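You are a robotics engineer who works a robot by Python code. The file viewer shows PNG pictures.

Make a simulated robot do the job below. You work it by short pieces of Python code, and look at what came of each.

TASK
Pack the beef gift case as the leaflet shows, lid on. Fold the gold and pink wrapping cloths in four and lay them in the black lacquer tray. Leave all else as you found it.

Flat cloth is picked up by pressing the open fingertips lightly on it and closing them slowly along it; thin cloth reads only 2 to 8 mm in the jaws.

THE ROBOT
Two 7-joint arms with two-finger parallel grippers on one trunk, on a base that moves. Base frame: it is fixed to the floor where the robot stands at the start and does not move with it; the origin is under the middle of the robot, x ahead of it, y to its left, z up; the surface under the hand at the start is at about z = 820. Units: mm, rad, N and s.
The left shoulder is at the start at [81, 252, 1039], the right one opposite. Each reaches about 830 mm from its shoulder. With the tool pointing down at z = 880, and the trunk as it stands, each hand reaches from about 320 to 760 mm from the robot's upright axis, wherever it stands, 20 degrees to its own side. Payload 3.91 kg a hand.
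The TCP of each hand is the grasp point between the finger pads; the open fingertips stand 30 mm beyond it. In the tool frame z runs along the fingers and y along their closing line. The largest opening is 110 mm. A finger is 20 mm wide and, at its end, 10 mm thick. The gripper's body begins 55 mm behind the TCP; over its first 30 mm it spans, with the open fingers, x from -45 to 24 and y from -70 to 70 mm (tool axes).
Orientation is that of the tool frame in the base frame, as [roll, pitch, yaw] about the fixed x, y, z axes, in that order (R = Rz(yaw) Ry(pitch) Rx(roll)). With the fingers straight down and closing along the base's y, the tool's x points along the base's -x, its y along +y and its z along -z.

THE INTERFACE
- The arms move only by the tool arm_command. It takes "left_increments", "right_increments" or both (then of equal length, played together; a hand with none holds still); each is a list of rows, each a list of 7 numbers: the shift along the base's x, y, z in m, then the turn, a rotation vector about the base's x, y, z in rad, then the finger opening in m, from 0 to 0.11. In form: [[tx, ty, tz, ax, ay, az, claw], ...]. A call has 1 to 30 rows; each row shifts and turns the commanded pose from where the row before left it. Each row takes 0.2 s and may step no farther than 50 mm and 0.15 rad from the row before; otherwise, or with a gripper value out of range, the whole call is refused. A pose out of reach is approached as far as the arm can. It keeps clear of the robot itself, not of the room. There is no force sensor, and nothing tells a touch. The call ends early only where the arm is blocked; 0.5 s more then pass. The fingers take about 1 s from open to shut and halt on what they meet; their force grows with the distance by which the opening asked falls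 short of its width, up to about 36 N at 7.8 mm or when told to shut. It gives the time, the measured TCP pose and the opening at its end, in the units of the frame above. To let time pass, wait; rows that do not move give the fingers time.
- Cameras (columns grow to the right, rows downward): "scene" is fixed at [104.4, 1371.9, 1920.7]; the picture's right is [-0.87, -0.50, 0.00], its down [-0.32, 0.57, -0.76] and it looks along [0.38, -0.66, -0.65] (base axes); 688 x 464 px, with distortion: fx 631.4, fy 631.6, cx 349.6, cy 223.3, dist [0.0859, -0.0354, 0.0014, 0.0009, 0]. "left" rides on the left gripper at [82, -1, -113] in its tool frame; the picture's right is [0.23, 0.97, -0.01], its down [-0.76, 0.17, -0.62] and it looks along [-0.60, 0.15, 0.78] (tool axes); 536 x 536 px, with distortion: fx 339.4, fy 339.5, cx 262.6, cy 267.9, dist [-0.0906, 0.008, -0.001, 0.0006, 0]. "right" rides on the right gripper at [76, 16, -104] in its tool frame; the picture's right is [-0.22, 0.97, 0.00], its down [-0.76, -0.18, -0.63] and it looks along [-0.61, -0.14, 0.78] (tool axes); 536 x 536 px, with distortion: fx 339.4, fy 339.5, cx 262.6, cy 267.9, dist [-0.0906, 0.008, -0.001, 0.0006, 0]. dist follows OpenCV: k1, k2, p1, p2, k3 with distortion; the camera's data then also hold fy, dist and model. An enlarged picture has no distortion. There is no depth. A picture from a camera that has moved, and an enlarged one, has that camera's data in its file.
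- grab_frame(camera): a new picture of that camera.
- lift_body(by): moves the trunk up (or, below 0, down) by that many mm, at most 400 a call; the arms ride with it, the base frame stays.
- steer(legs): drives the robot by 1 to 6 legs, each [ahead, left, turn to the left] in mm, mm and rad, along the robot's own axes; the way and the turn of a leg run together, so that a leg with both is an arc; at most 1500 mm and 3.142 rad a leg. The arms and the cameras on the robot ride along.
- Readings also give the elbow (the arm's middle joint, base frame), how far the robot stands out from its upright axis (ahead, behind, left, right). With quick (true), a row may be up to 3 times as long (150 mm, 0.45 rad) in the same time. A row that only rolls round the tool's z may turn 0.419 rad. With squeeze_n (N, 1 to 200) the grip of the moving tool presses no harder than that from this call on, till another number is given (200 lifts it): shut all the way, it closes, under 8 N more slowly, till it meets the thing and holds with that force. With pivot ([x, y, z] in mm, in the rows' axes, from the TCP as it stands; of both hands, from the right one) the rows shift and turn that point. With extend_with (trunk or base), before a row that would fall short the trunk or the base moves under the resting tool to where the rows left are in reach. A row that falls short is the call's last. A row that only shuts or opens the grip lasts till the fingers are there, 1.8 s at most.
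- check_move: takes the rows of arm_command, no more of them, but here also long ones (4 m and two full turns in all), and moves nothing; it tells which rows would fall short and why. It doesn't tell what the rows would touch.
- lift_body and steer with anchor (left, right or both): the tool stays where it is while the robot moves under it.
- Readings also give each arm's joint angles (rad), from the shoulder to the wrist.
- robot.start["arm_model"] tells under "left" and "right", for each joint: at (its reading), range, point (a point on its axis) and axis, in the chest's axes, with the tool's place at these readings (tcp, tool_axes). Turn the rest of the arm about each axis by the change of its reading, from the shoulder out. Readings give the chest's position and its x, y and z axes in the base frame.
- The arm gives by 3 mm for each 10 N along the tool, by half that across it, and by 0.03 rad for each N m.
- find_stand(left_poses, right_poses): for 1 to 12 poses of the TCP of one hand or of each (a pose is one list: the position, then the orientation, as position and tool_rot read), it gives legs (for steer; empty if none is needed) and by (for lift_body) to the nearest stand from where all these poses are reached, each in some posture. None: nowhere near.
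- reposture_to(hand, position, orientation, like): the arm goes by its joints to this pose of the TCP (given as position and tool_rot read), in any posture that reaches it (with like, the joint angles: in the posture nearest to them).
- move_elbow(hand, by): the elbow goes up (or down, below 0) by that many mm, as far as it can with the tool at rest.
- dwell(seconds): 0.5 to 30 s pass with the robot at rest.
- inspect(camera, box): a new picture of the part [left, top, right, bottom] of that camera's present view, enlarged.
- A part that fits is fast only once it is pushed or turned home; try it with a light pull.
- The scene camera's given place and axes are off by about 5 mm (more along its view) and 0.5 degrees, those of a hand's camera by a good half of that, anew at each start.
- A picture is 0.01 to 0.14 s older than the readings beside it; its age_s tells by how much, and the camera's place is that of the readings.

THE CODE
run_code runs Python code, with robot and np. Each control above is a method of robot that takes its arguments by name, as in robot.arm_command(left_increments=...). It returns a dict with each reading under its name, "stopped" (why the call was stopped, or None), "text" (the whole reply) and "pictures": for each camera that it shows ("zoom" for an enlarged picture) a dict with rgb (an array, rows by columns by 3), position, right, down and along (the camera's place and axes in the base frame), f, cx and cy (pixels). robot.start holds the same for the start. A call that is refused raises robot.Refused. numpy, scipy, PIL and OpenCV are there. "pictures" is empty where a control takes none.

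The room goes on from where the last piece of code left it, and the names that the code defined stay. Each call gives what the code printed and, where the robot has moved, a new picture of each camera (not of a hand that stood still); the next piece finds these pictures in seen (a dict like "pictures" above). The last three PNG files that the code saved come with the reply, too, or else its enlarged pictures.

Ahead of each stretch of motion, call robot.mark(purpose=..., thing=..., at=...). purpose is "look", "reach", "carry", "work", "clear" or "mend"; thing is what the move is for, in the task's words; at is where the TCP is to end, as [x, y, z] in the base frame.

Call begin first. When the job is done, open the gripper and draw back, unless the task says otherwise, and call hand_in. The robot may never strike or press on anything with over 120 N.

Request:
begin()

```text
The code runs in /workdir/runs/start0.
t: 0.0
left_position: [385.3, 239.7, 1002.4]
left_tool_rot: [-3.14, -0.005, -3.138]
left_width: 110.0
left_joint angles: [0.134, 2.311, 0.787, 2.208, 2.22, -1.34, 1.011]
left_elbow: [205.0, 484.0, 1244.9]
right_position: [409.6, -137.3, 1028.8]
right_tool_rot: [3.137, -0.005, 3.139]
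right_width: 110.0
right_joint angles: [2.253, 0.578, -1.093, 2.016, -1.239, 2.0, -1.606]
right_elbow: [371.0, -412.0, 1080.9]
trunk travel left (down, up): [-300.0, 214.0]
robot x, y, heading: [-0.6, 2.4, 0.002]
stands out: [460.0, 320.0, 560.0, 480.0]
chest position: [64.2, -0.0, 1049.7]
chest axes: [[0.8328, 0.0, -0.5536], [0.0, 1.0, 0.0], [0.5536, 0.0, 0.8328]]
at 0 s; pictures: scene, right, left
```

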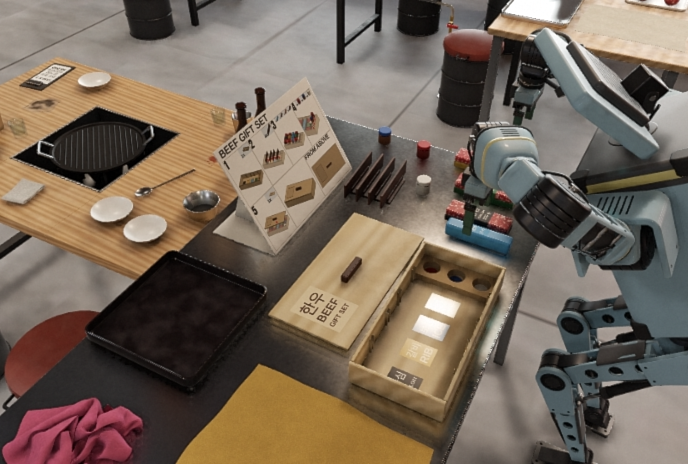

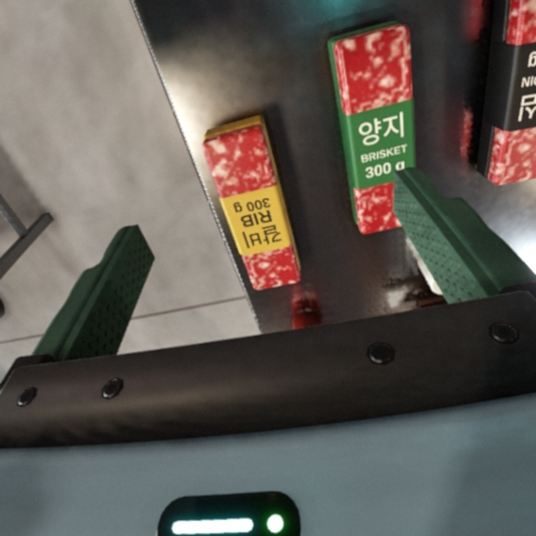

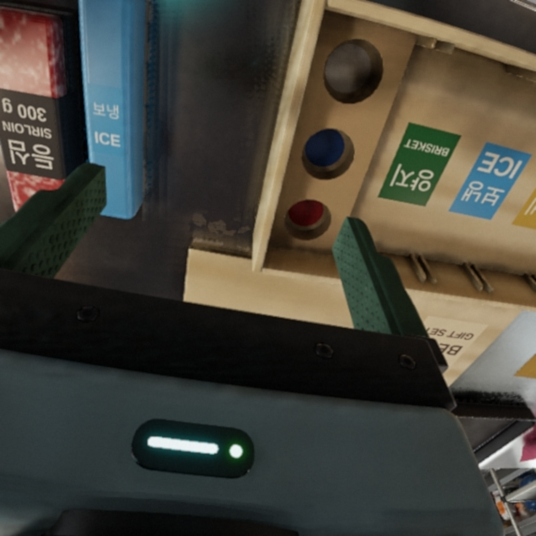

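```python
from PIL import Image
import cv2, json
print(robot.start.keys())
print({k:v for k,v in robot.start['pictures']['scene'].items() if k!='rgb'})
print({k:v for k,v in robot.start['pictures']['left'].items() if k!='rgb'})
print({k:v for k,v in robot.start['pictures']['right'].items() if k!='rgb'})
print(robot.start['arm_model'])
r=robot.inspect(camera='scene',box=[200,70,370,260])
print(r['text']); z=r['pictures']['zoom']; print({k:v for k,v in z.items() if k!='rgb'}, z['rgb'].shape)
```

```text
dict_keys(['stopped', 'text', 't', 'left_position', 'left_tool_rot', 'left_width', 'left_joint angles', 'left_elbow', 'right_position', 'right_tool_rot', 'right_width', 'right_joint angles', 'right_elbow', 'trunk travel left (down, up)', 'robot x, y, heading', 'stands out', 'chest position', 'chest axes', 'pictures', 'arm_model'])
{'position': array([ 104.4, 1371.9, 1920.7]), 'right': array([-0.8686, -0.4955,  0.    ]), 'down': array([-0.3236,  0.5671, -0.7574]), 'along': array([ 0.3753, -0.6579, -0.6529]), 'f': 631.4, 'cx': 349.6, 'cy': 223.3, 'fy': 631.6, 'dist': array([ 0.0859, -0.0354,  0.0014,  0.0009,  0.    ]), 'model': 'radial', 'age_s': 0.032}
{'position': array([ 304.1,  238.2, 1115.6]), 'right': array([-0.2316,  0.9728,  0.0069]), 'down': array([0.7657, 0.1778, 0.618 ]), 'along': array([ 0.6001,  0.1484, -0.786 ]), 'f': 339.4, 'cx': 262.6, 'cy': 267.9, 'fy': 339.5, 'dist': array([-0.0906,  0.008 , -0.001 ,  0.0006,  0.    ]), 'model': 'radial', 'age_s': 0.027}
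{'position': array([ 334.8, -122.6, 1133.2]), 'right': array([0.2245, 0.9745, 0.0082]), 'down': array([ 0.7611, -0.1805,  0.623 ]), 'along': array([ 0.6085, -0.1336, -0.7822]), 'f': 339.4, 'cx': 262.6, 'cy': 267.9, 'fy': 339.5, 'dist': array([-0.0906,  0.008 , -0.001 ,  0.0006,  0.    ]), 'model': 'radial', 'age_s': 0.029}
{'left': {'at': [0.13439, 2.30994, 0.78784, 2.20871, 2.22023, -1.34041, 1.01072], 'range': [[-1.15192, 2.96706], [-0.40143, 2.56563], [-2.56563, 2.56563], [0.03491, 2.51327], [-2.86234, 2.86234], [-2.00713, 2.00713], [-3.00197, 3.00197]], 'point': [[20.0, 182.0, 0.0], [20.0, 252.0, 0.0], [11.0, 325.8, 66.7], [8.8, 483.6, 240.6], [72.8, 411.9, 277.0], [189.6, 239.9, 297.0], [219.7, 239.8, 251.0]], 'axis': [[0.0, -1.0, 0.0], [0.991, 0.0, 0.1341], [0.0903, -0.739, -0.6676], [0.7723, 0.4752, -0.4216], [-0.5589, 0.8237, -0.0955], [-0.7075, -0.5338, -0.4632], [-0.5487, 0.0018, 0.836]], 'slides': [False, False, False, False, False, False, False], 'tcp': [293.8, 239.5, 138.1], 'tool_axes': [[-0.836, -0.003, -0.5487], [-0.0015, 1.0, -0.0031], [0.5487, -0.0018, -0.836]]}, 'right': {'at': [2.25339, 0.57823, -1.0917, 2.0162, -1.23883, 2.0005, -1.6064], 'range': [[-1.15192, 2.96706], [-0.40143, 2.56563], [-2.56563, 2.56563], [0.03491, 2.51327], [-2.86234, 2.86234], [-2.00713, 2.00713], [-3.00197, 3.00197]], 'point': [[20.0, -182.0, 0.0], [20.0, -252.0, 0.0], [84.9, -306.6, 52.7], [238.8, -411.6, 195.7], [237.6, -327.7, 255.1], [195.2, -138.4, 332.6], [225.4, -138.1, 286.7]], 'axis': [[0.0, -1.0, 0.0], [0.6308, 0.0, -0.7759], [0.6498, -0.5465, 0.5283], [-0.7553, -0.386, 0.5297], [-0.2027, 0.9061, 0.3712], [-0.8354, 0.0378, -0.5484], [0.549, 0.0056, -0.8358]], 'slides': [False, False, False, False, False, False, False], 'tcp': [299.5, -137.3, 173.8], 'tool_axes': [[-0.8358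, 0.0022, -0.549], [-0.0012, 1.0, 0.0059], [0.549, 0.0056, -0.8358]]}}
2.42 times; it has an f, cx and cy of its own
{'position': array([ 104.4, 1371.9, 1920.7]), 'right': array([-0.8686, -0.4955,  0.    ]), 'down': array([-0.3236,  0.5671, -0.7574]), 'along': array([ 0.3753, -0.6579, -0.6529]), 'f': 1529.9, 'cx': 499.7, 'cy': 369.7, 'age_s': 0.032} (459, 688, 3)
at 0 s; pictures: 002_zoom.png
```

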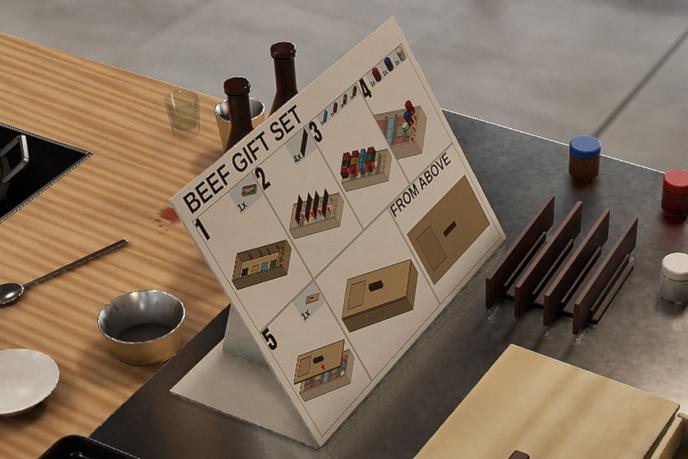

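```python
Z={}
def zoom(cam,box,name=None):
    r=robot.inspect(camera=cam,box=box); z=r['pictures']['zoom']
    if name: Z[name]=z
    return z
zoom('scene',[225,110,305,190],'l1');zoom('scene',[270,80,345,155],'l2');zoom('scene',[255,150,350,250],'l3')
```

```text
at 0 s; pictures: 003_zoom.png, 004_zoom.png, 005_zoom.png
```

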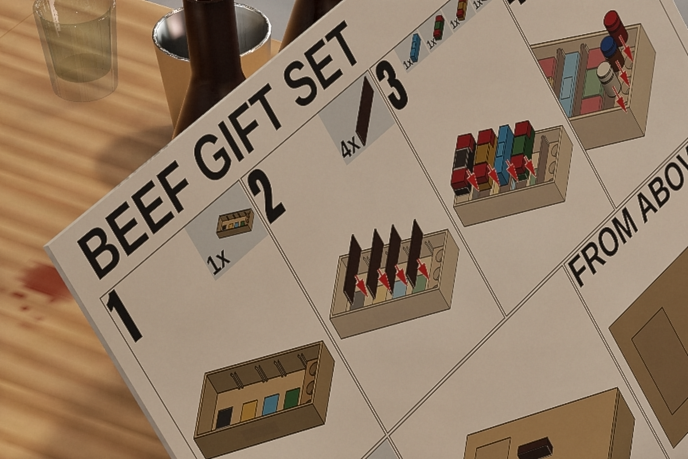

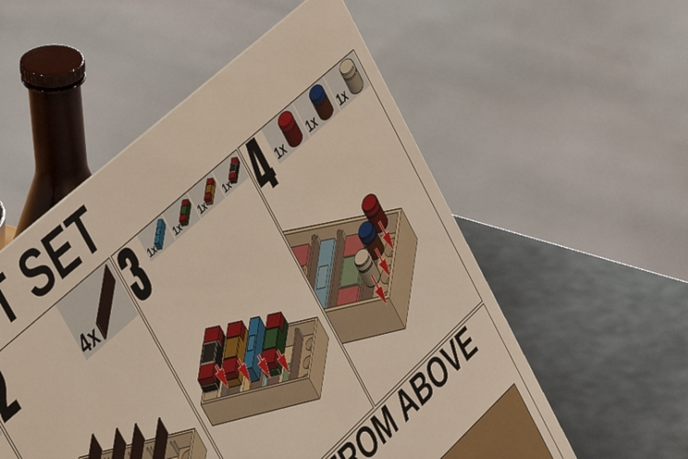

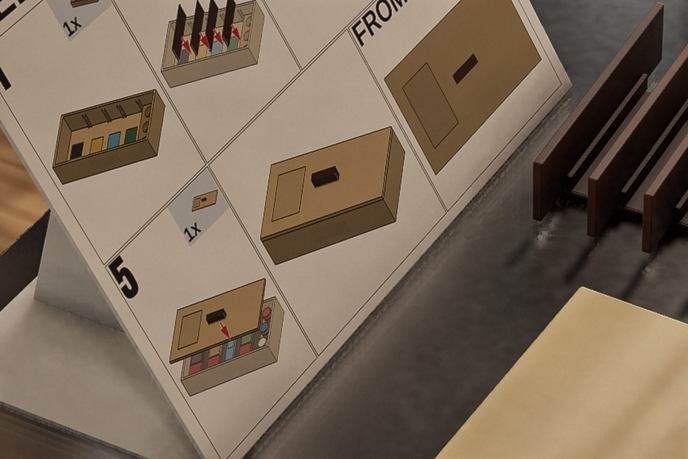

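```python
zoom('scene',[335,230,520,430],'case');zoom('scene',[335,115,440,215],'div');zoom('scene',[420,135,530,265],'packs')
```

```text
at 0 s; pictures: 006_zoom.png, 007_zoom.png, 008_zoom.png
```

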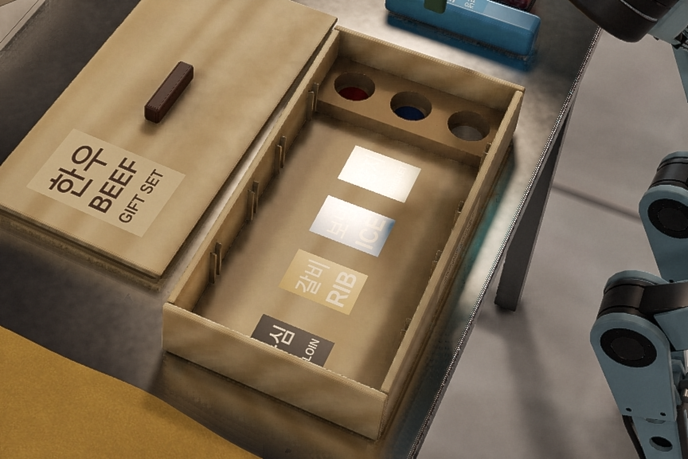

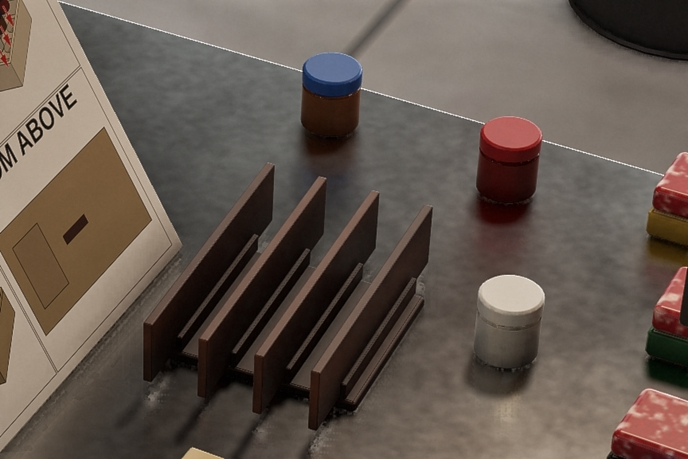

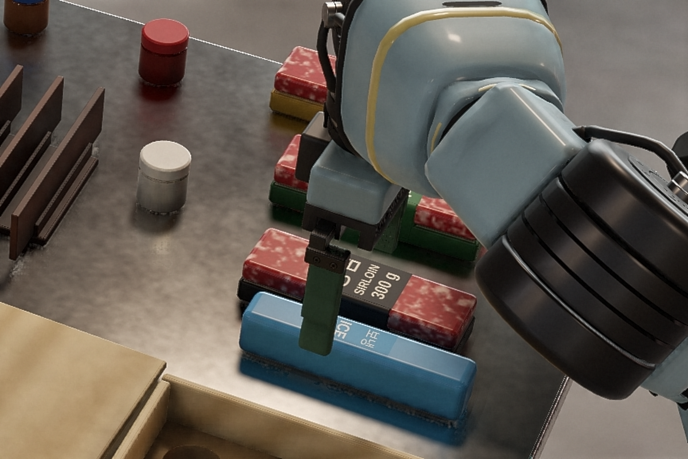

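```python
zoom('scene',[260,205,435,360],'lid');zoom('scene',[70,240,280,400],'tray');zoom('scene',[0,330,460,464],'cloth')
```

```text
at 0 s; pictures: 009_zoom.png, 010_zoom.png, 011_zoom.png
```

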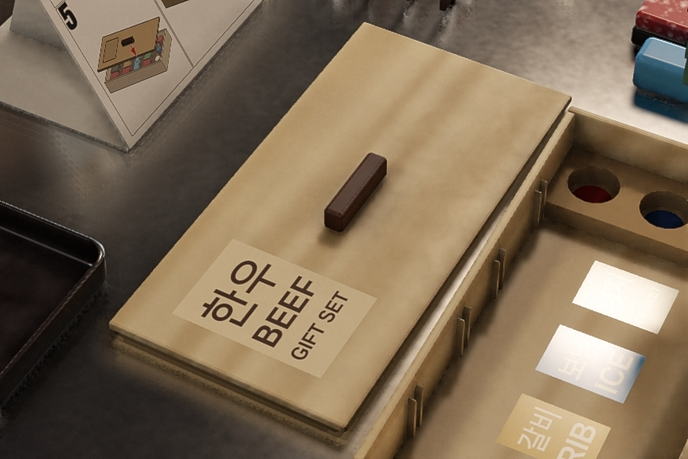

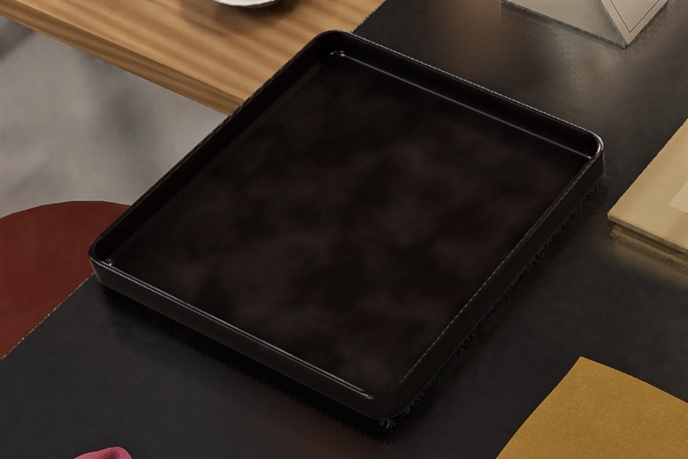

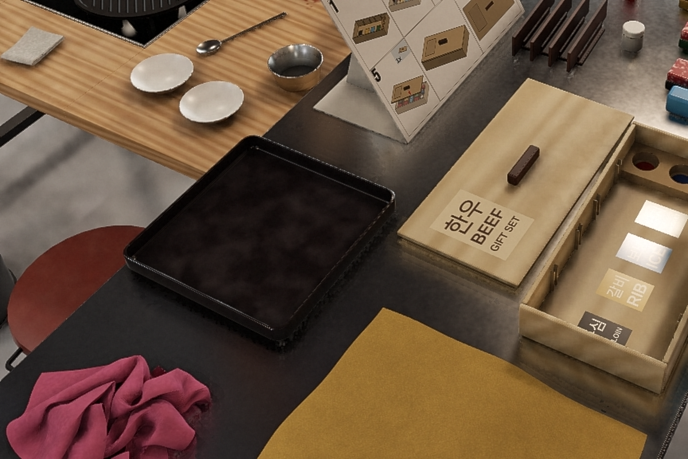

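```python
from scipy.spatial.transform import Rotation as Rot
np.set_printoptions(precision=1,suppress=True,linewidth=160)
def Kd(p):
    K=np.array([[p['f'],0,p['cx']],[0,p.get('fy',p['f']),p['cy']],[0,0,1.]])
    d=np.array(p['dist'],float) if p.get('dist') is not None else np.zeros(5)
    return K,d
def camR(p):
    M=np.array([p['right'],p['down'],p['along']],float).T
    U,S,Vt=np.linalg.svd(M); return U@Vt
def ray(p,uv):
    K,d=Kd(p)
    n=cv2.undistortPointsIter(np.array([[uv]],float),K,d,None,None,(3,50,1e-9))[0,0]
    v=camR(p)@np.array([n[0],n[1],1]); return np.array(p['position'],float),v/np.linalg.norm(v)
def onz(p,uv,z=820):
    o,v=ray(p,uv); return o+v*(z-o[2])/v[2]
def proj(p,X):
    K,d=Kd(p); X=np.atleast_2d(np.array(X,float))
    c=(X-np.array(p['position']))@camR(p)
    return cv2.projectPoints(c,np.zeros(3),np.zeros(3),K,d)[0][:,0]
def tri(*obs):
    A=np.zeros((3,3));b=np.zeros(3);R=[]
    for p,uv in obs:
        o,v=ray(p,uv);M=np.eye(3)-np.outer(v,v);A+=M;b+=M@o;R.append((o,M))
    X=np.linalg.solve(A,b); return X,[round(float(np.linalg.norm(M@(X-o))),1) for o,M in R]
def ortho(p,x0,x1,y0,y1,z=820,s=1.0,grid=50,name=None):
    # picture: up = +x, left = +y
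    H=int((x1-x0)*s);W=int((y1-y0)*s)
    xs=x1-(np.arange(H)+.5)/s; ys=y1-(np.arange(W)+.5)/s
    X,Y=np.meshgrid(xs,ys,indexing='ij')
    P=np.stack([X,Y,np.full_like(X,z)],-1).reshape(-1,3)
    c=(P-np.array(p['position']))@camR(p)
    K,d=Kd(p); xn=c[:,0]/c[:,2];yn=c[:,1]/c[:,2];r2=xn**2+yn**2
    k=1+d[0]*r2+d[1]*r2**2+d[4]*r2**3
    u=K[0,0]*(xn*k+2*d[2]*xn*yn+d[3]*(r2+2*xn**2))+K[0,2]; v=K[1,1]*(yn*k+d[2]*(r2+2*yn**2)+2*d[3]*xn*yn)+K[1,2]
    bad=(c[:,2]<=0)|(r2>2.0); u[bad]=-9;v[bad]=-9
    im=cv2.remap(np.ascontiguousarray(p['rgb']),u.reshape(H,W).astype('f'),v.reshape(H,W).astype('f'),cv2.INTER_CUBIC)
    if grid:
        ov=im.copy()
        for x in range(int(np.ceil(x0/grid)*grid),int(x1)+1,grid):
            r=int((x1-x)*s);cv2.line(ov,(0,r),(W,r),(0,255,255),1)
        for y in range(int(np.ceil(y0/grid)*grid),int(y1)+1,grid):
            c_=int((y1-y)*s);cv2.line(ov,(c_,0),(c_,H),(0,255,255),1)
        im=cv2.addWeighted(ov,.3,im,.7,0)
        for x in range(int(np.ceil(x0/grid)*grid),int(x1)+1,grid):
            cv2.putText(im,str(x),(2,int((x1-x)*s)-2),0,.4,(255,255,0),1)
        for y in range(int(np.ceil(y0/grid)*grid),int(y1)+1,grid):
            cv2.putText(im,str(y),(int((y1-y)*s)+2,12),0,.4,(255,255,0),1)
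    if name: Image.fromarray(im).save(name)
    return im
S0=robot.start['pictures']['scene'];L0=robot.start['pictures']['left'];R0=robot.start['pictures']['right']
ortho(S0,200,1200,-350,1400,820,0.8,100,'o.png');
```

```text
at 0 s; pictures: o.png
```

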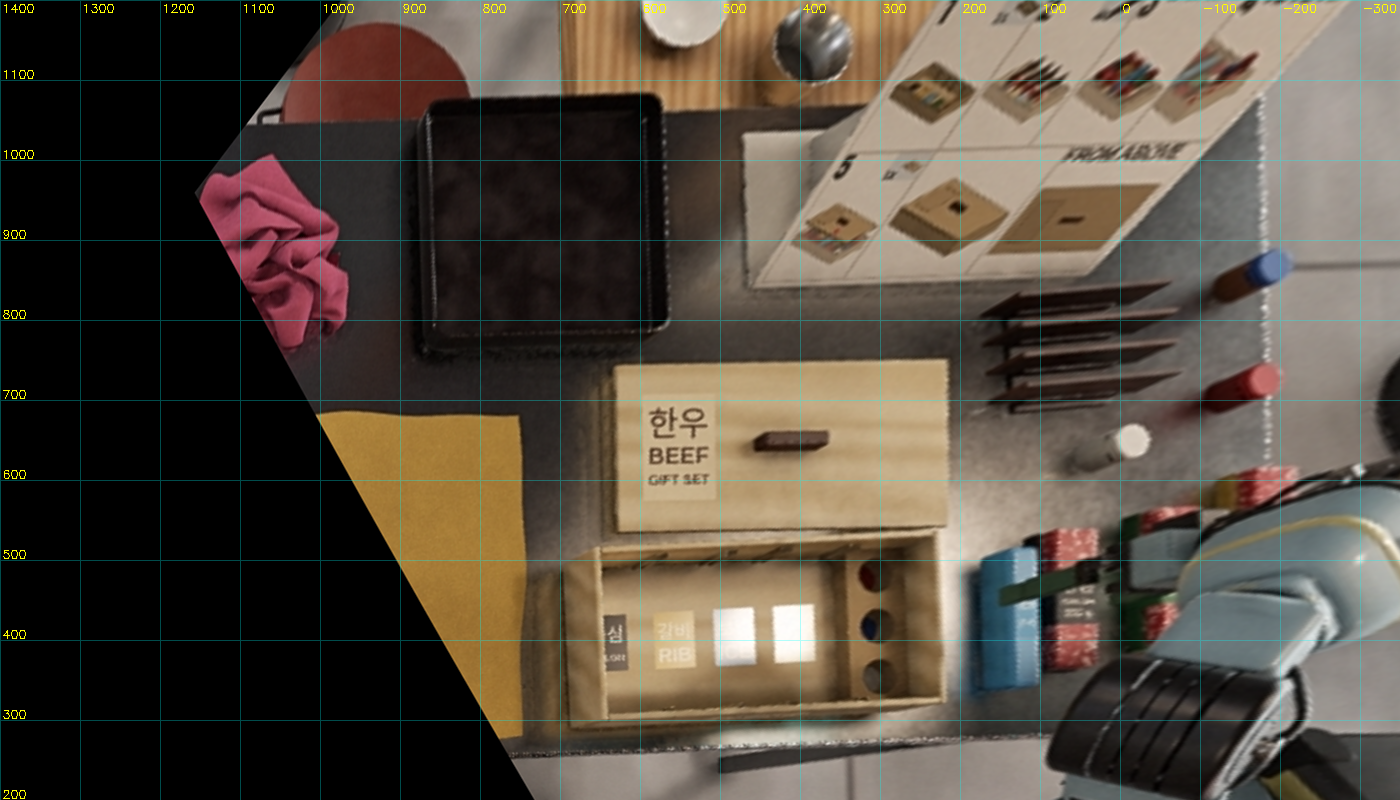

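```python
zoom('left',[236,0,536,300],'L_case');zoom('left',[0,0,250,250],'L_packs');zoom('right',[180,0,536,356],'R_packs')
for k in ['L_case','L_packs','R_packs']: print(Z[k]['rgb'].shape,Z[k]['f'])
```

```text
(536, 536, 3) 534.3
(536, 536, 3) 633.5
(536, 536, 3) 454.2
at 0 s; pictures: 012_zoom.png, 013_zoom.png, 014_zoom.png
```

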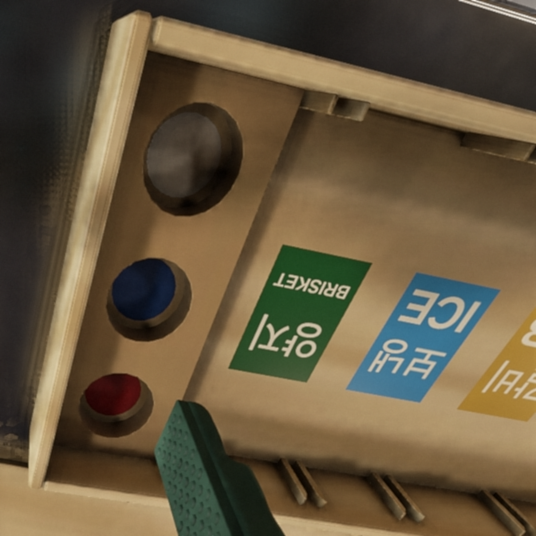

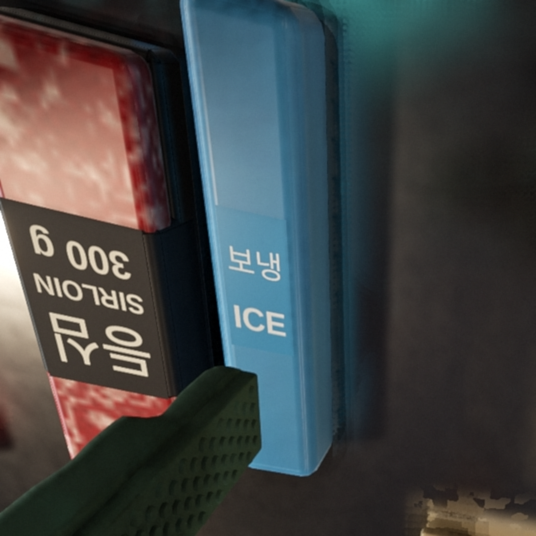

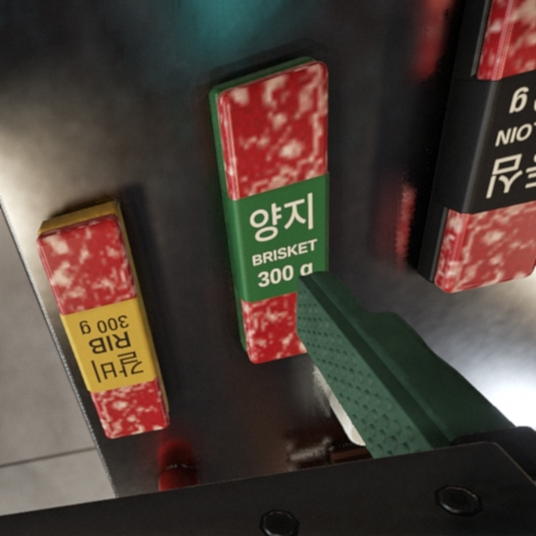

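```python
zoom('left',[380,0,500,120],'L_slotn');zoom('left',[390,220,536,330],'L_slotf');zoom('scene',[338,145,412,212],'div2')
```

```text
at 0 s; pictures: 015_zoom.png, 016_zoom.png, 017_zoom.png
```

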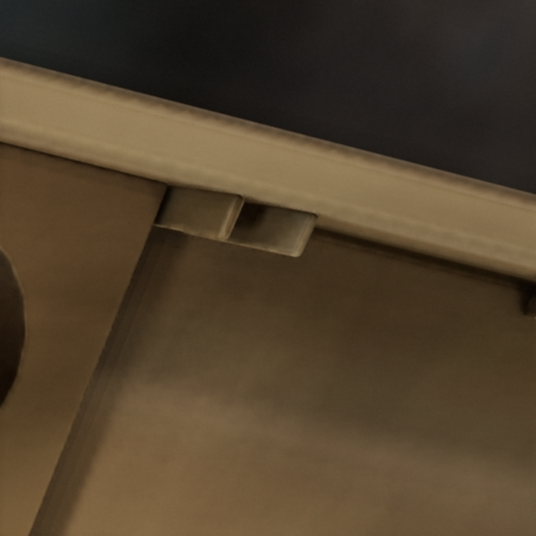

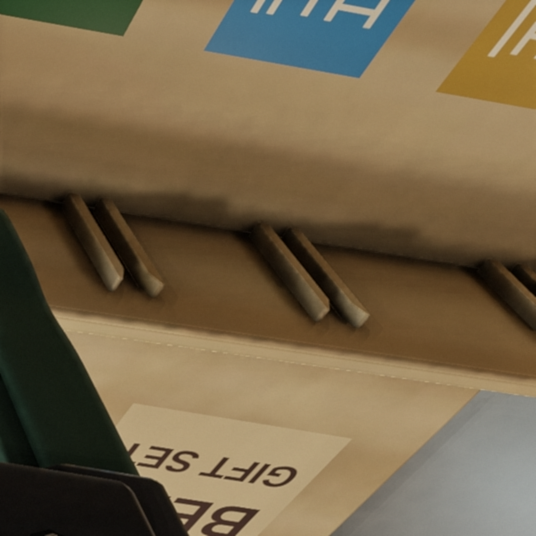

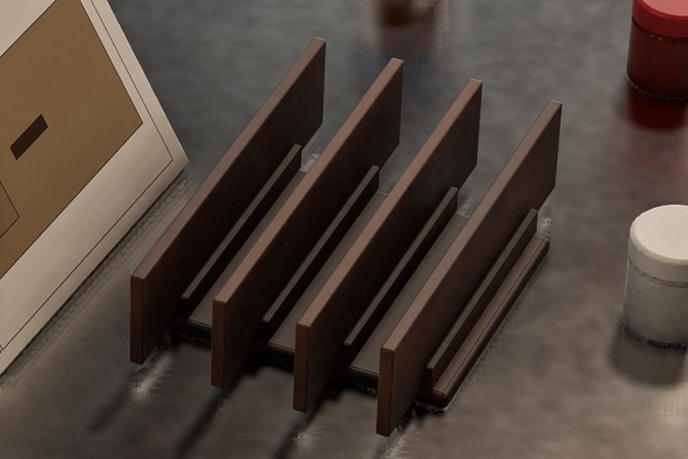

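```python
zoom('scene',[400,232,514,308],'case_a');zoom('scene',[340,285,454,361],'case_b');zoom('scene',[340,350,454,426],'case_c')
```

```text
at 0 s; pictures: 018_zoom.png, 019_zoom.png, 020_zoom.png
```

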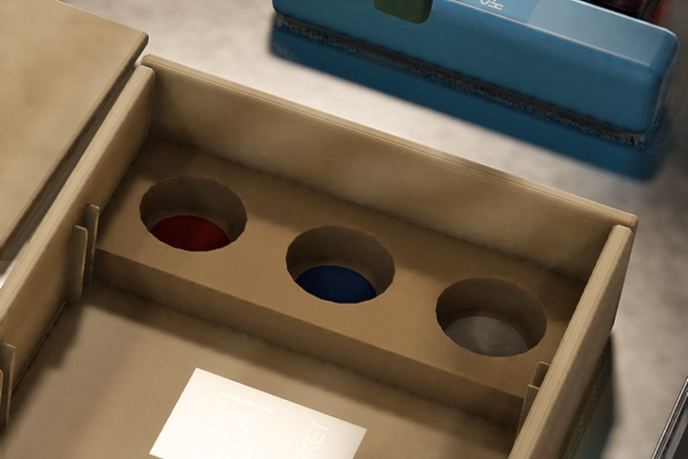

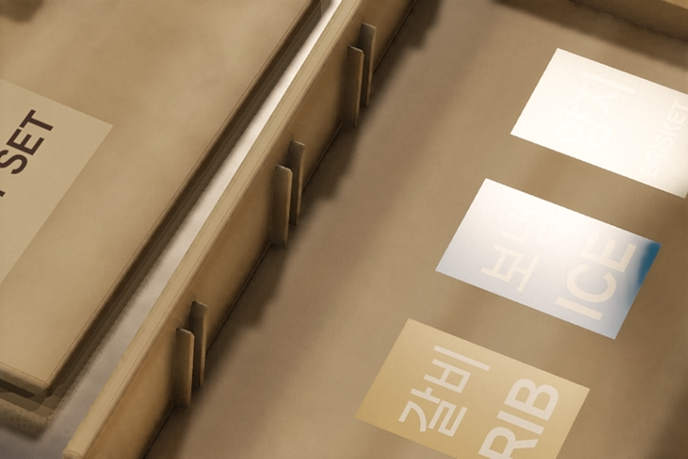

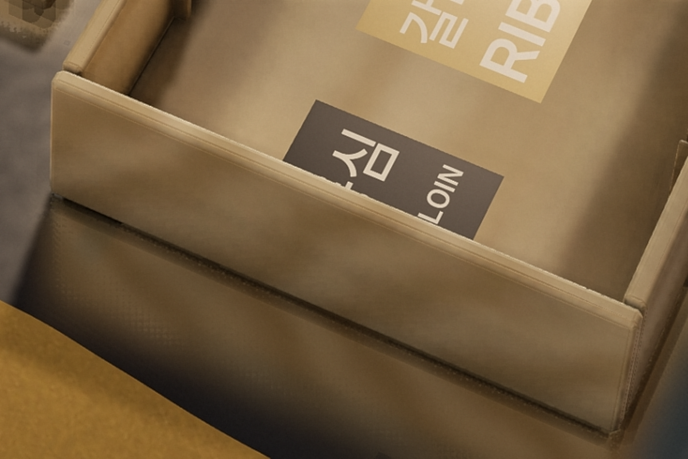

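```python
Lc=Z['L_case'];ca,cb,cc=Z['case_a'],Z['case_b'],Z['case_c']
prs=[('g ll',(283,244),ca,(366,429)),('g lh',(373,263),cb,(686,197)),('g hh',(307,382),cb,(511,134)),('g hl',(229,368),cb,(558,48)),
('b ll',(416,272),cb,(660,243)),('b lh',(500,290),cb,(615,339)),('b hh',(420,402),cb,(435,270)),('b hl',(346,389),cb,(486,178)),
('rim ll',(150,16),ca,(634,227)),('rim hl',(42,487),ca,(141,65)),('hole w',(193,159),ca,(491,317)),('hole b',(149,299),ca,(340,264)),('hole r',(116,405),ca,(193,213))]
for n,a,p,b in prs: print(n,*tri((Lc,a),(p,b)))
print('rib tips'); Lf=Z['L_slotf']
for a,b in [((113,283),(367,26)),((157,290),(354,48)),((320,313),(296,143)),((360,320),(282,168))]: print(*tri((Lf,a),(cb,b)))
# case vertical edges
for top,bot in [((53,78),(51,195)),((641,315),(620,432))]:
    B=onz(cc,bot,820); 
    zs=np.arange(820,920,.5); e=[np.linalg.norm(onz(cc,top,z)[:2]-B[:2]) for z in zs]; print(B,zs[np.argmin(e)],min(e))
d=Z['div2']
for top,bot in [((131,276),(131,361)),((212,301),(211,385)),((296,323),(294,408)),((380,347),(377,433))]:
    B=onz(d,bot,825); 
    zs=np.arange(820,920,.5); e=[np.linalg.norm(onz(d,top,z)[:2]-B[:2]) for z in zs]; print(B,zs[np.argmin(e)],min(e))
```

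```text
g ll [360.6 381.5 818.6] [12.4, 12.4]
g lh [357.4 432.2 821.1] [11.9, 11.9]
g hh [429.4 436.4 818.5] [10.6, 10.6]
g hl [432.6 385.2 816.8] [10.7, 10.7]
b ll [356.6 457.9 821.2] [12.3, 12.3]
b lh [353.5 508.5 822.4] [11.7, 11.7]
b hh [425.  512.8 821. ] [10.9, 10.9]
b hl [427.9 462.2 819.8] [10.8, 10.8]
rim ll [296.7 275.4 872.1] [13.6, 13.6]
rim hl [511.6 284.6 861.7] [7.3, 7.3]
hole w [335.5 315.8 835.1] [13.5, 13.5]
hole b [400.3 318.3 831.4] [11.9, 11.9]
hole r [465.8 321.1 829.4] [9.8, 9.8]
rib tips
[488.9 450.2 859.5] [8.9, 8.9]
[487.6 463.9 860.8] [9.0, 9.0]
[484.1 517.7 862.1] [9.4, 9.4]
[483.1 531.2 862.6] [9.1, 9.1]
[491.5 698.1 820. ] 885.0 0.7396294811879812
[286.9 685.9 820. ] 886.0 0.25715960412750566
[802.  181.1 825. ] 868.5 0.29406202029213446
[766.2 178.5 825. ] 868.0 0.2958262952527431
[730.  174.9 825. ] 868.0 0.26754714768439264
[693.7 172.4 825. ] 868.5 0.22998921881084186
at 0 s; pictures: none, as the robot has not moved
```

```python
def Rm(rpy): return Rot.from_euler('xyz',rpy).as_matrix()
st=robot.start
for h,p in (('left',L0),('right',R0)):
    R=Rm(st[h+'_tool_rot']);P=np.array(st[h+'_position'])
    pts=[[x,y,30] for y in (-55,55) for x in (10,-10)]+[[x,y,30] for y in (-65,65) for x in (10,)]
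    print(h,proj(p,[P+R@np.array(q) for q in pts]))
    print((np.array(p['position'])-P)@R, np.round(R.T@camR(p),4).tolist())
zoom('left',[50,140,140,230],'Lf1');zoom('left',[310,195,400,285],'Lf2')
zoom('scene',[480,240,688,464],'legs')
```

```text
left [[106.6 170.5]
 [108.2 209.2]
 [340.  217.8]
 [326.1 250.6]
 [ 84.3 166.2]
 [359.  221.9]]
[  81.8   -1.4 -112.8] [[0.2281, -0.7632, -0.6045], [0.9736, 0.1741, 0.1475], [-0.0073, -0.6222, 0.7828]]
right [[144.2 219.5]
 [161.4 253.6]
 [389.3 168.3]
 [389.4 209.5]
 [124.8 223.9]
 [413.2 163.7]]
[  75.4   15.  -104. ] [[-0.2219, -0.7585, -0.6128], [0.9751, -0.1757, -0.1356], [-0.0048, -0.6276, 0.7785]]
at 0 s; pictures: 021_zoom.png, 022_zoom.png, 023_zoom.png
```

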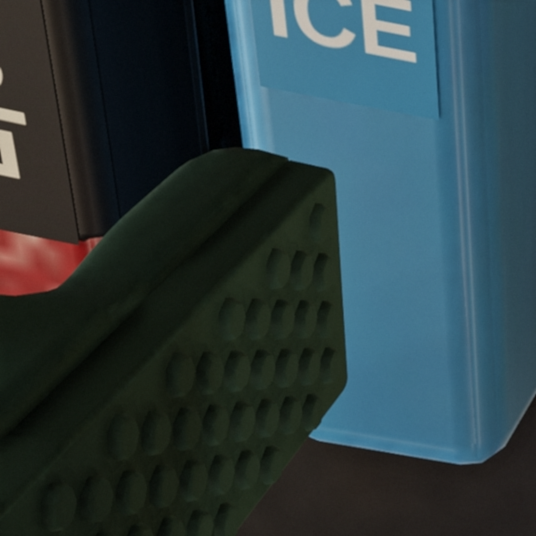

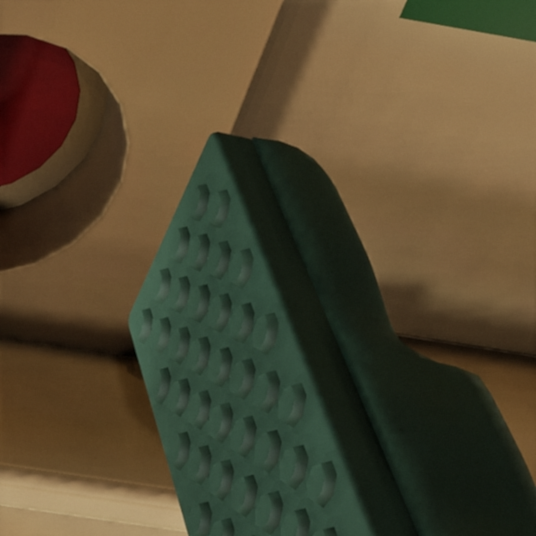

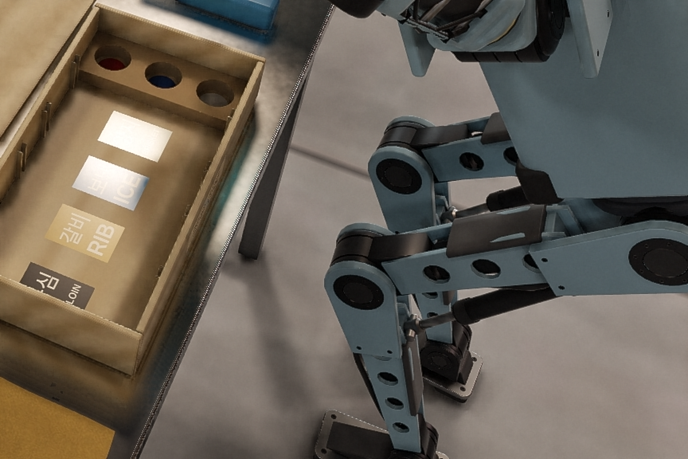

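```python
def intool(p,uv,P,R,zt):
    o,v=ray(p,uv);o=(o-P)@R;v=v@R;return o+v*(zt-o[2])/v[2]
R=Rm(st['left_tool_rot']);P=np.array(st['left_position'])
for k,uv in (('Lf1',(334,171)),('Lf1',(347,385)),('Lf2',(215,132)),('Lf2',(128,322))): print(intool(Z[k],uv,P,R,30))
zoom('right',[95,195,185,285],'Rf1');zoom('right',[360,145,450,235],'Rf2')
for n,a,p,b in prs[:8]: print(n,onz(Lc,a,828),onz(p,b,828))
for n,a,p,b in prs[8:10]: print(n,onz(Lc,a,886),onz(p,b,886))
```

```text
[ 11.9 -55.5  30. ]
[ -7.6 -55.6  30. ]
[11.5 57.9 30. ]
[-8.3 57.6 30. ]
g ll [346.8 375.2 828. ] [371.  388.9 828. ]
g lh [344.4 425.5 828. ] [367.9 437.1 828. ]
g hh [414.4 428.3 828. ] [437.6 441.  828. ]
g hl [416.6 378.6 828. ] [440.3 391.4 828. ]
b ll [343.3 450.4 828. ] [367.6 462.5 828. ]
b lh [341.1 500.7 828. ] [364.2 511.9 828. ]
b hh [410.8 503.6 828. ] [434.2 515.2 828. ]
b hl [413.2 453.9 828. ] [436.6 465.6 828. ]
rim ll [284.6 270.4 886. ] [307.1 293.7 886. ]
rim hl [483.7 281.1 886. ] [509.4 303.6 886. ]
at 0 s; pictures: 024_zoom.png, 025_zoom.png
```

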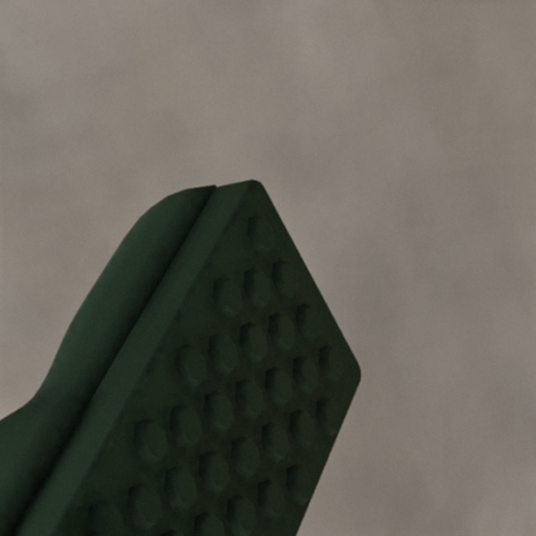

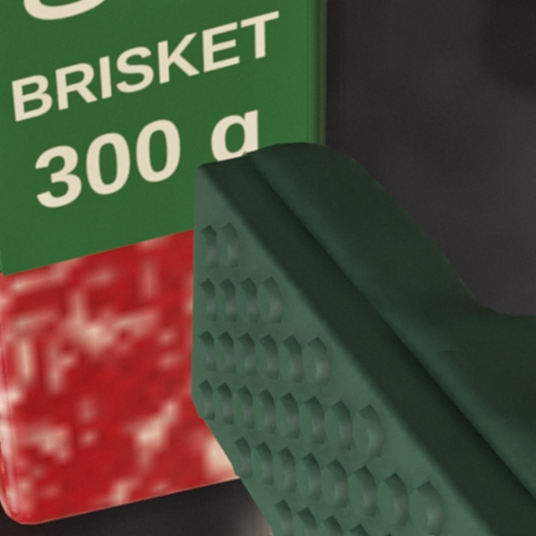

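```python
R=Rm(st['right_tool_rot']);P=np.array(st['right_position'])
for k,uv in (('Rf1',(259,178)),('Rf1',(362,376)),('Rf2',(196,166)),('Rf2',(191,402))): print(intool(Z[k],uv,P,R,30))
zoom('scene',[432,190,524,262],'pk1');
a=ortho(R0,300,680,-220,200,860,1.6,50);b=ortho(L0,260,640,-20,400,860,1.6,50)
Image.fromarray(np.hstack([b,a])).save('o.png')
ortho(S0,280,900,-220,300,860,1.6,50,'o2.png');
Image.fromarray(Z['pk1']['rgb']).save('o3.png')
```

```text
[  8.5 -59.1  30. ]
[-12.  -59.3  30. ]
[ 8.4 56.8 30. ]
[-12.   56.8  30. ]
at 0 s; pictures: o.png, o2.png, o3.png
```

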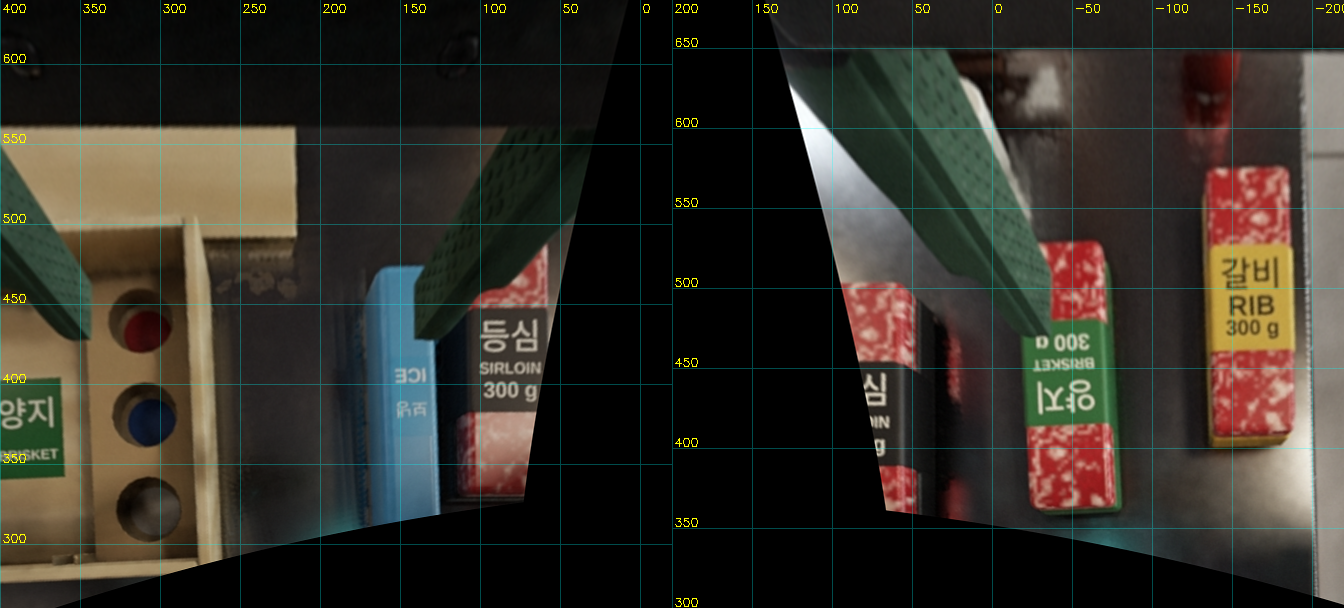

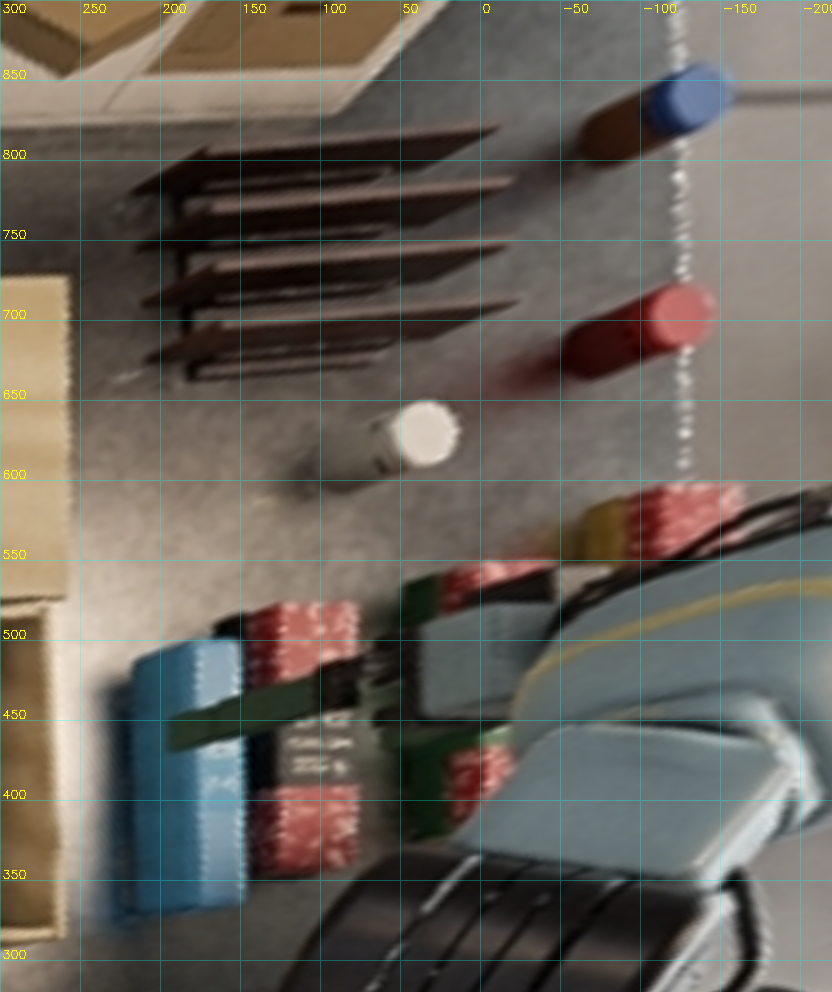

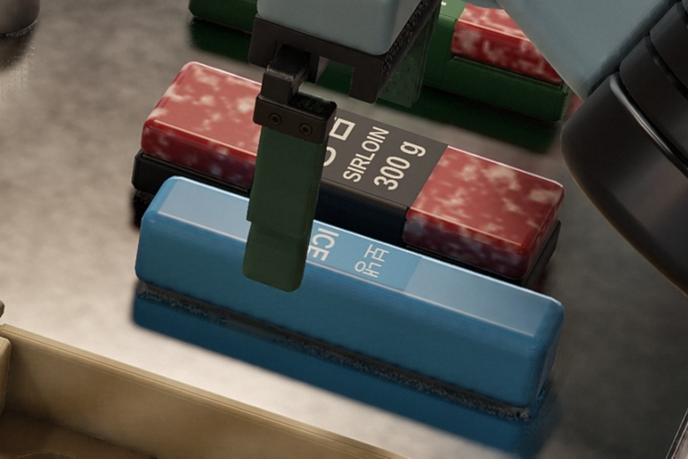

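```python
def Rdown(yaw,tilt=0):
    # yaw 0: camera on the robot's side, closing along y. tilt>0: fingers lean outward (away from the camera side)
    R0_=np.diag([-1.,1,-1])
    return Rot.from_euler('z',yaw).as_matrix()@Rot.from_euler('y',-tilt).as_matrix()@R0_
def pose(p,yaw=0,tilt=0): return [float(a) for a in p]+Rot.from_matrix(Rdown(yaw,tilt)).as_euler('xyz').tolist()
D=np.deg2rad
for nm,kw in [
 ('L div -90',dict(left_poses=[pose([780,70,880],D(-90)),pose([672,70,880],D(-90)),pose([385,352,880]),pose([375,590,880])])),
 ('L div +90',dict(left_poses=[pose([780,70,880],D(90)),pose([672,70,880],D(90)),pose([385,352,880]),pose([375,590,880])])),
 ('R div +90',dict(right_poses=[pose([780,70,880],D(90)),pose([672,70,880],D(90)),pose([385,352,880]),pose([375,590,880])])),
 ('R div -90',dict(right_poses=[pose([780,70,880],D(-90)),pose([672,70,880],D(-90)),pose([385,352,880]),pose([375,590,880])])),
 ('L all',dict(left_poses=[pose([780,70,880],D(-90)),pose([810,-130,880]),pose([490,-160,880]),pose([385,352,880]),pose([375,630,880]),pose([320,310,880])])),
 ('R all',dict(right_poses=[pose([780,70,880],D(90)),pose([810,-130,880]),pose([490,-160,880]),pose([385,352,880]),pose([375,630,880]),pose([320,310,880])])),
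 ]:
    r=robot.find_stand(**kw);print(nm,r['text'])
```

```text
L div -90 legs: [[0.0, 75.0, 0.0], [0.0, 0.0, -1.047]]
by: 0.0
L div +90 legs: [[0.0, 75.0, 0.0], [0.0, 0.0, -1.047]]
by: 0.0
R div +90 legs: [[75.0, 300.0, 0.0], [0.0, 0.0, 0.524]]
by: 0.0
R div -90 legs: [[75.0, 300.0, 0.0], [0.0, 0.0, 0.524]]
by: 0.0
L all legs: [[0.0, 0.0, -1.047]]
by: 0.0
R all legs: [[75.0, 225.0, 0.0], [0.0, 0.0, 1.047]]
by: 200.0
at 0 s; pictures: scene
```

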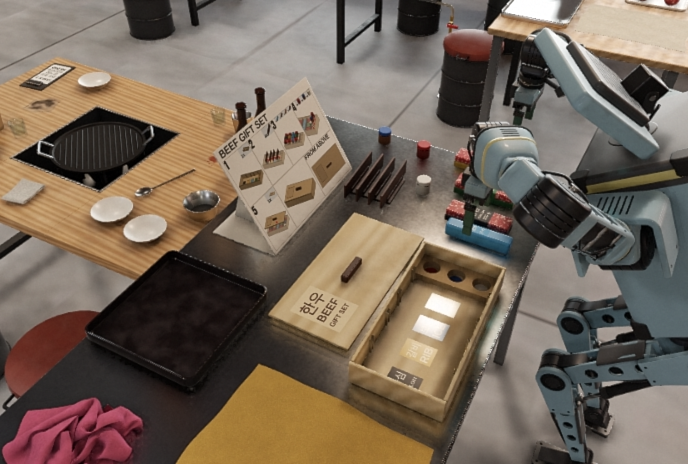

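```python
from scipy.optimize import least_squares
AM=st['arm_model']
def fk(h,q,full=False):
    m=AM[h];R=np.eye(3);t=np.zeros(3);pts=[]
    for i in range(7):
        a=np.array(m['axis'][i]);a=a/np.linalg.norm(a);p=np.array(m['point'][i])
        pts.append(R@p+t)
        Ri=Rot.from_rotvec(a*(q[i]-m['at'][i])).as_matrix()
        t=R@(p-Ri@p)+t;R=R@Ri
    P=R@np.array(m['tcp'])+t;Rt=R@np.array(m['tool_axes']).T
    return (P,Rt,pts) if full else (P,Rt)
CH_P=np.array(st['chest position']);CH_R=np.array(st['chest axes']).T
def chest(bx=0,by=0,th=0):
    Rz=Rot.from_euler('z',th).as_matrix();return Rz@CH_P+np.array([bx,by,0]),Rz@CH_R
def ik(h,P,R,ch,q0=None,w=0.5):
    cp,cR=ch;Pc=(np.array(P)-cp)@cR;Rc=cR.T@R
    rg=np.array(AM[h]['range']);q0=np.array(AM[h]['at'] if q0 is None else q0)
    q0=np.clip(q0,rg[:,0]+.021,rg[:,1]-.021)
    def f(q):
        p,r=fk(h,q);return np.r_[p-Pc,200*Rot.from_matrix(r@Rc.T).as_rotvec(),w*(q-q0)]
    s=least_squares(f,q0,bounds=(rg[:,0]+.02,rg[:,1]-.02),max_nfev=60)
    return s.x,np.linalg.norm(s.fun[:6])
p,r,pts=fk('left',st['left_joint angles'],True);print(CH_R@p+CH_P,[CH_R@x+CH_P for x in pts])
def rows_to(P0,R0_,P1,R1,w,n=1):
    dv=Rot.from_matrix(R1@R0_.T).as_rotvec()/n;dp=(np.array(P1)-P0)/1000/n
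    return [[*map(float,dp),*map(float,dv),w/1000]]*n
PL=np.array(st['left_position']);RL=Rm(st['left_tool_rot'])
for tgt,yaw in (([780,70,880],-90),([700,70,880],-90),([700,70,880],90),([810,-130,880],-30)):
    print(tgt,yaw,robot.check_move(left_increments=rows_to(PL,RL,tgt,Rdown(D(yaw)),50))['text'])
zoom('scene',[440,0,688,300],'body');
```

```text
[ 385.6  239.5 1001.9] [array([  80.9,  182. , 1038.6]), array([  80.9,  252. , 1038.6]), array([ 110.3,  325.7, 1099.2]), array([ 204.9,  483.4, 1245.4]), array([ 278.4,  411.7, 1240.1]), array([ 386.8,  239.8, 1191.9]), array([ 386.4,  239.8, 1136.9])]
[780, 70, 880] -90 left hand would fall short: row 1 (row 1: joint 2 at its end (1 is at the shoulder); short by 255.0 mm and 0.89 rad; no clear posture reaches the last pose from here; it does with the base 200.0 mm ahead and 0.0 to the left; with extend_with the robot looks for a place from which the rows are in reach)
[700, 70, 880] -90 left hand would fall short: row 1 (row 1: joint 2 at its end (1 is at the shoulder); short by 190.0 mm and 0.785 rad; the last pose is in reach with the trunk moved by -50.0 mm; with extend_with the robot looks for a place from which the rows are in reach)
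[700, 70, 880] 90 left hand would fall short: row 1 (row 1: joint 2 at its end (1 is at the shoulder); short by 191.0 mm and 0.785 rad; the last pose is in reach with the trunk moved by -50.0 mm; with extend_with the robot looks for a place from which the rows are in reach)
[810, -130, 880] -30 left hand would fall short: row 1 (row 1: joint 2 at its end (1 is at the shoulder); short by 416.0 mm and 0.384 rad; no clear posture reaches the last pose from here; it does with the base 300.0 mm ahead and 0.0 to the left; with extend_with the robot looks for a place from which the rows are in reach)
at 0 s; pictures: scene, 038_zoom.png
```

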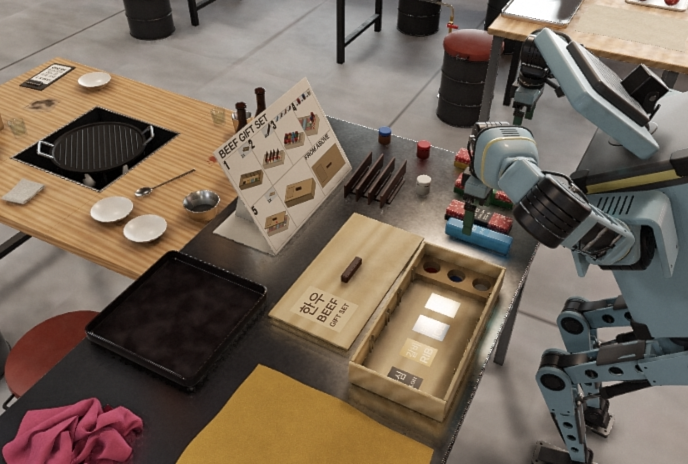

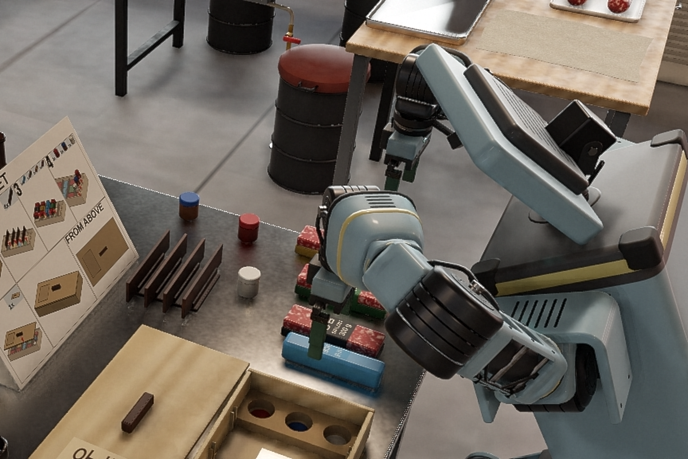

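```python
def ony(p,uv,y):
    o,v=ray(p,uv); return o+v*(y-o[1])/v[1]
Z['body']=zoom('scene',[440,0,688,300]);Z['legs']=zoom('scene',[480,240,688,464])
for y in (130,160,190):
    print(y,'torso',[ony(Z['body'],u,y) for u in ((478,270),(548,455))],[ony(Z['legs'],u,y) for u in ((472,85),(524,195))],'knee',ony(Z['legs'],(326,275),y),'hip',ony(Z['legs'],(660,262),y))
print('foot',onz(Z['legs'],(322,412),20),'table leg',onz(Z['legs'],(250,260),0))
zoom('scene',[540,100,688,320]);
```

```text
130 torso [array([ 236.3,  130. , 1070.9]), array([ 56.3, 130. , 771.5])] [array([ 97.8, 130. , 810.2]), array([ -0.5, 130. , 669.2])] knee [188.8 130.  379.2] hip [-162.7  130.   644.3]
160 torso [array([ 233.2,  160. , 1091.4]), array([ 57.4, 160. , 799.3])] [array([ 98., 160., 837.]), array([  2. , 160. , 699.4])] knee [186.8 160.  416.5] hip [-156.2  160.   675.1]
190 torso [array([ 230.,  190., 1112.]), array([ 58.6, 190. , 827.1])] [array([ 98.1, 190. , 863.8]), array([  4.6, 190. , 729.7])] knee [184.7 190.  453.7] hip [-149.8  190.   705.9]
foot [134.4 100.3  20. ] table leg [ 336.7 -140.     0. ]
at 0 s; pictures: 040_zoom.png, 041_zoom.png, 042_zoom.png
```

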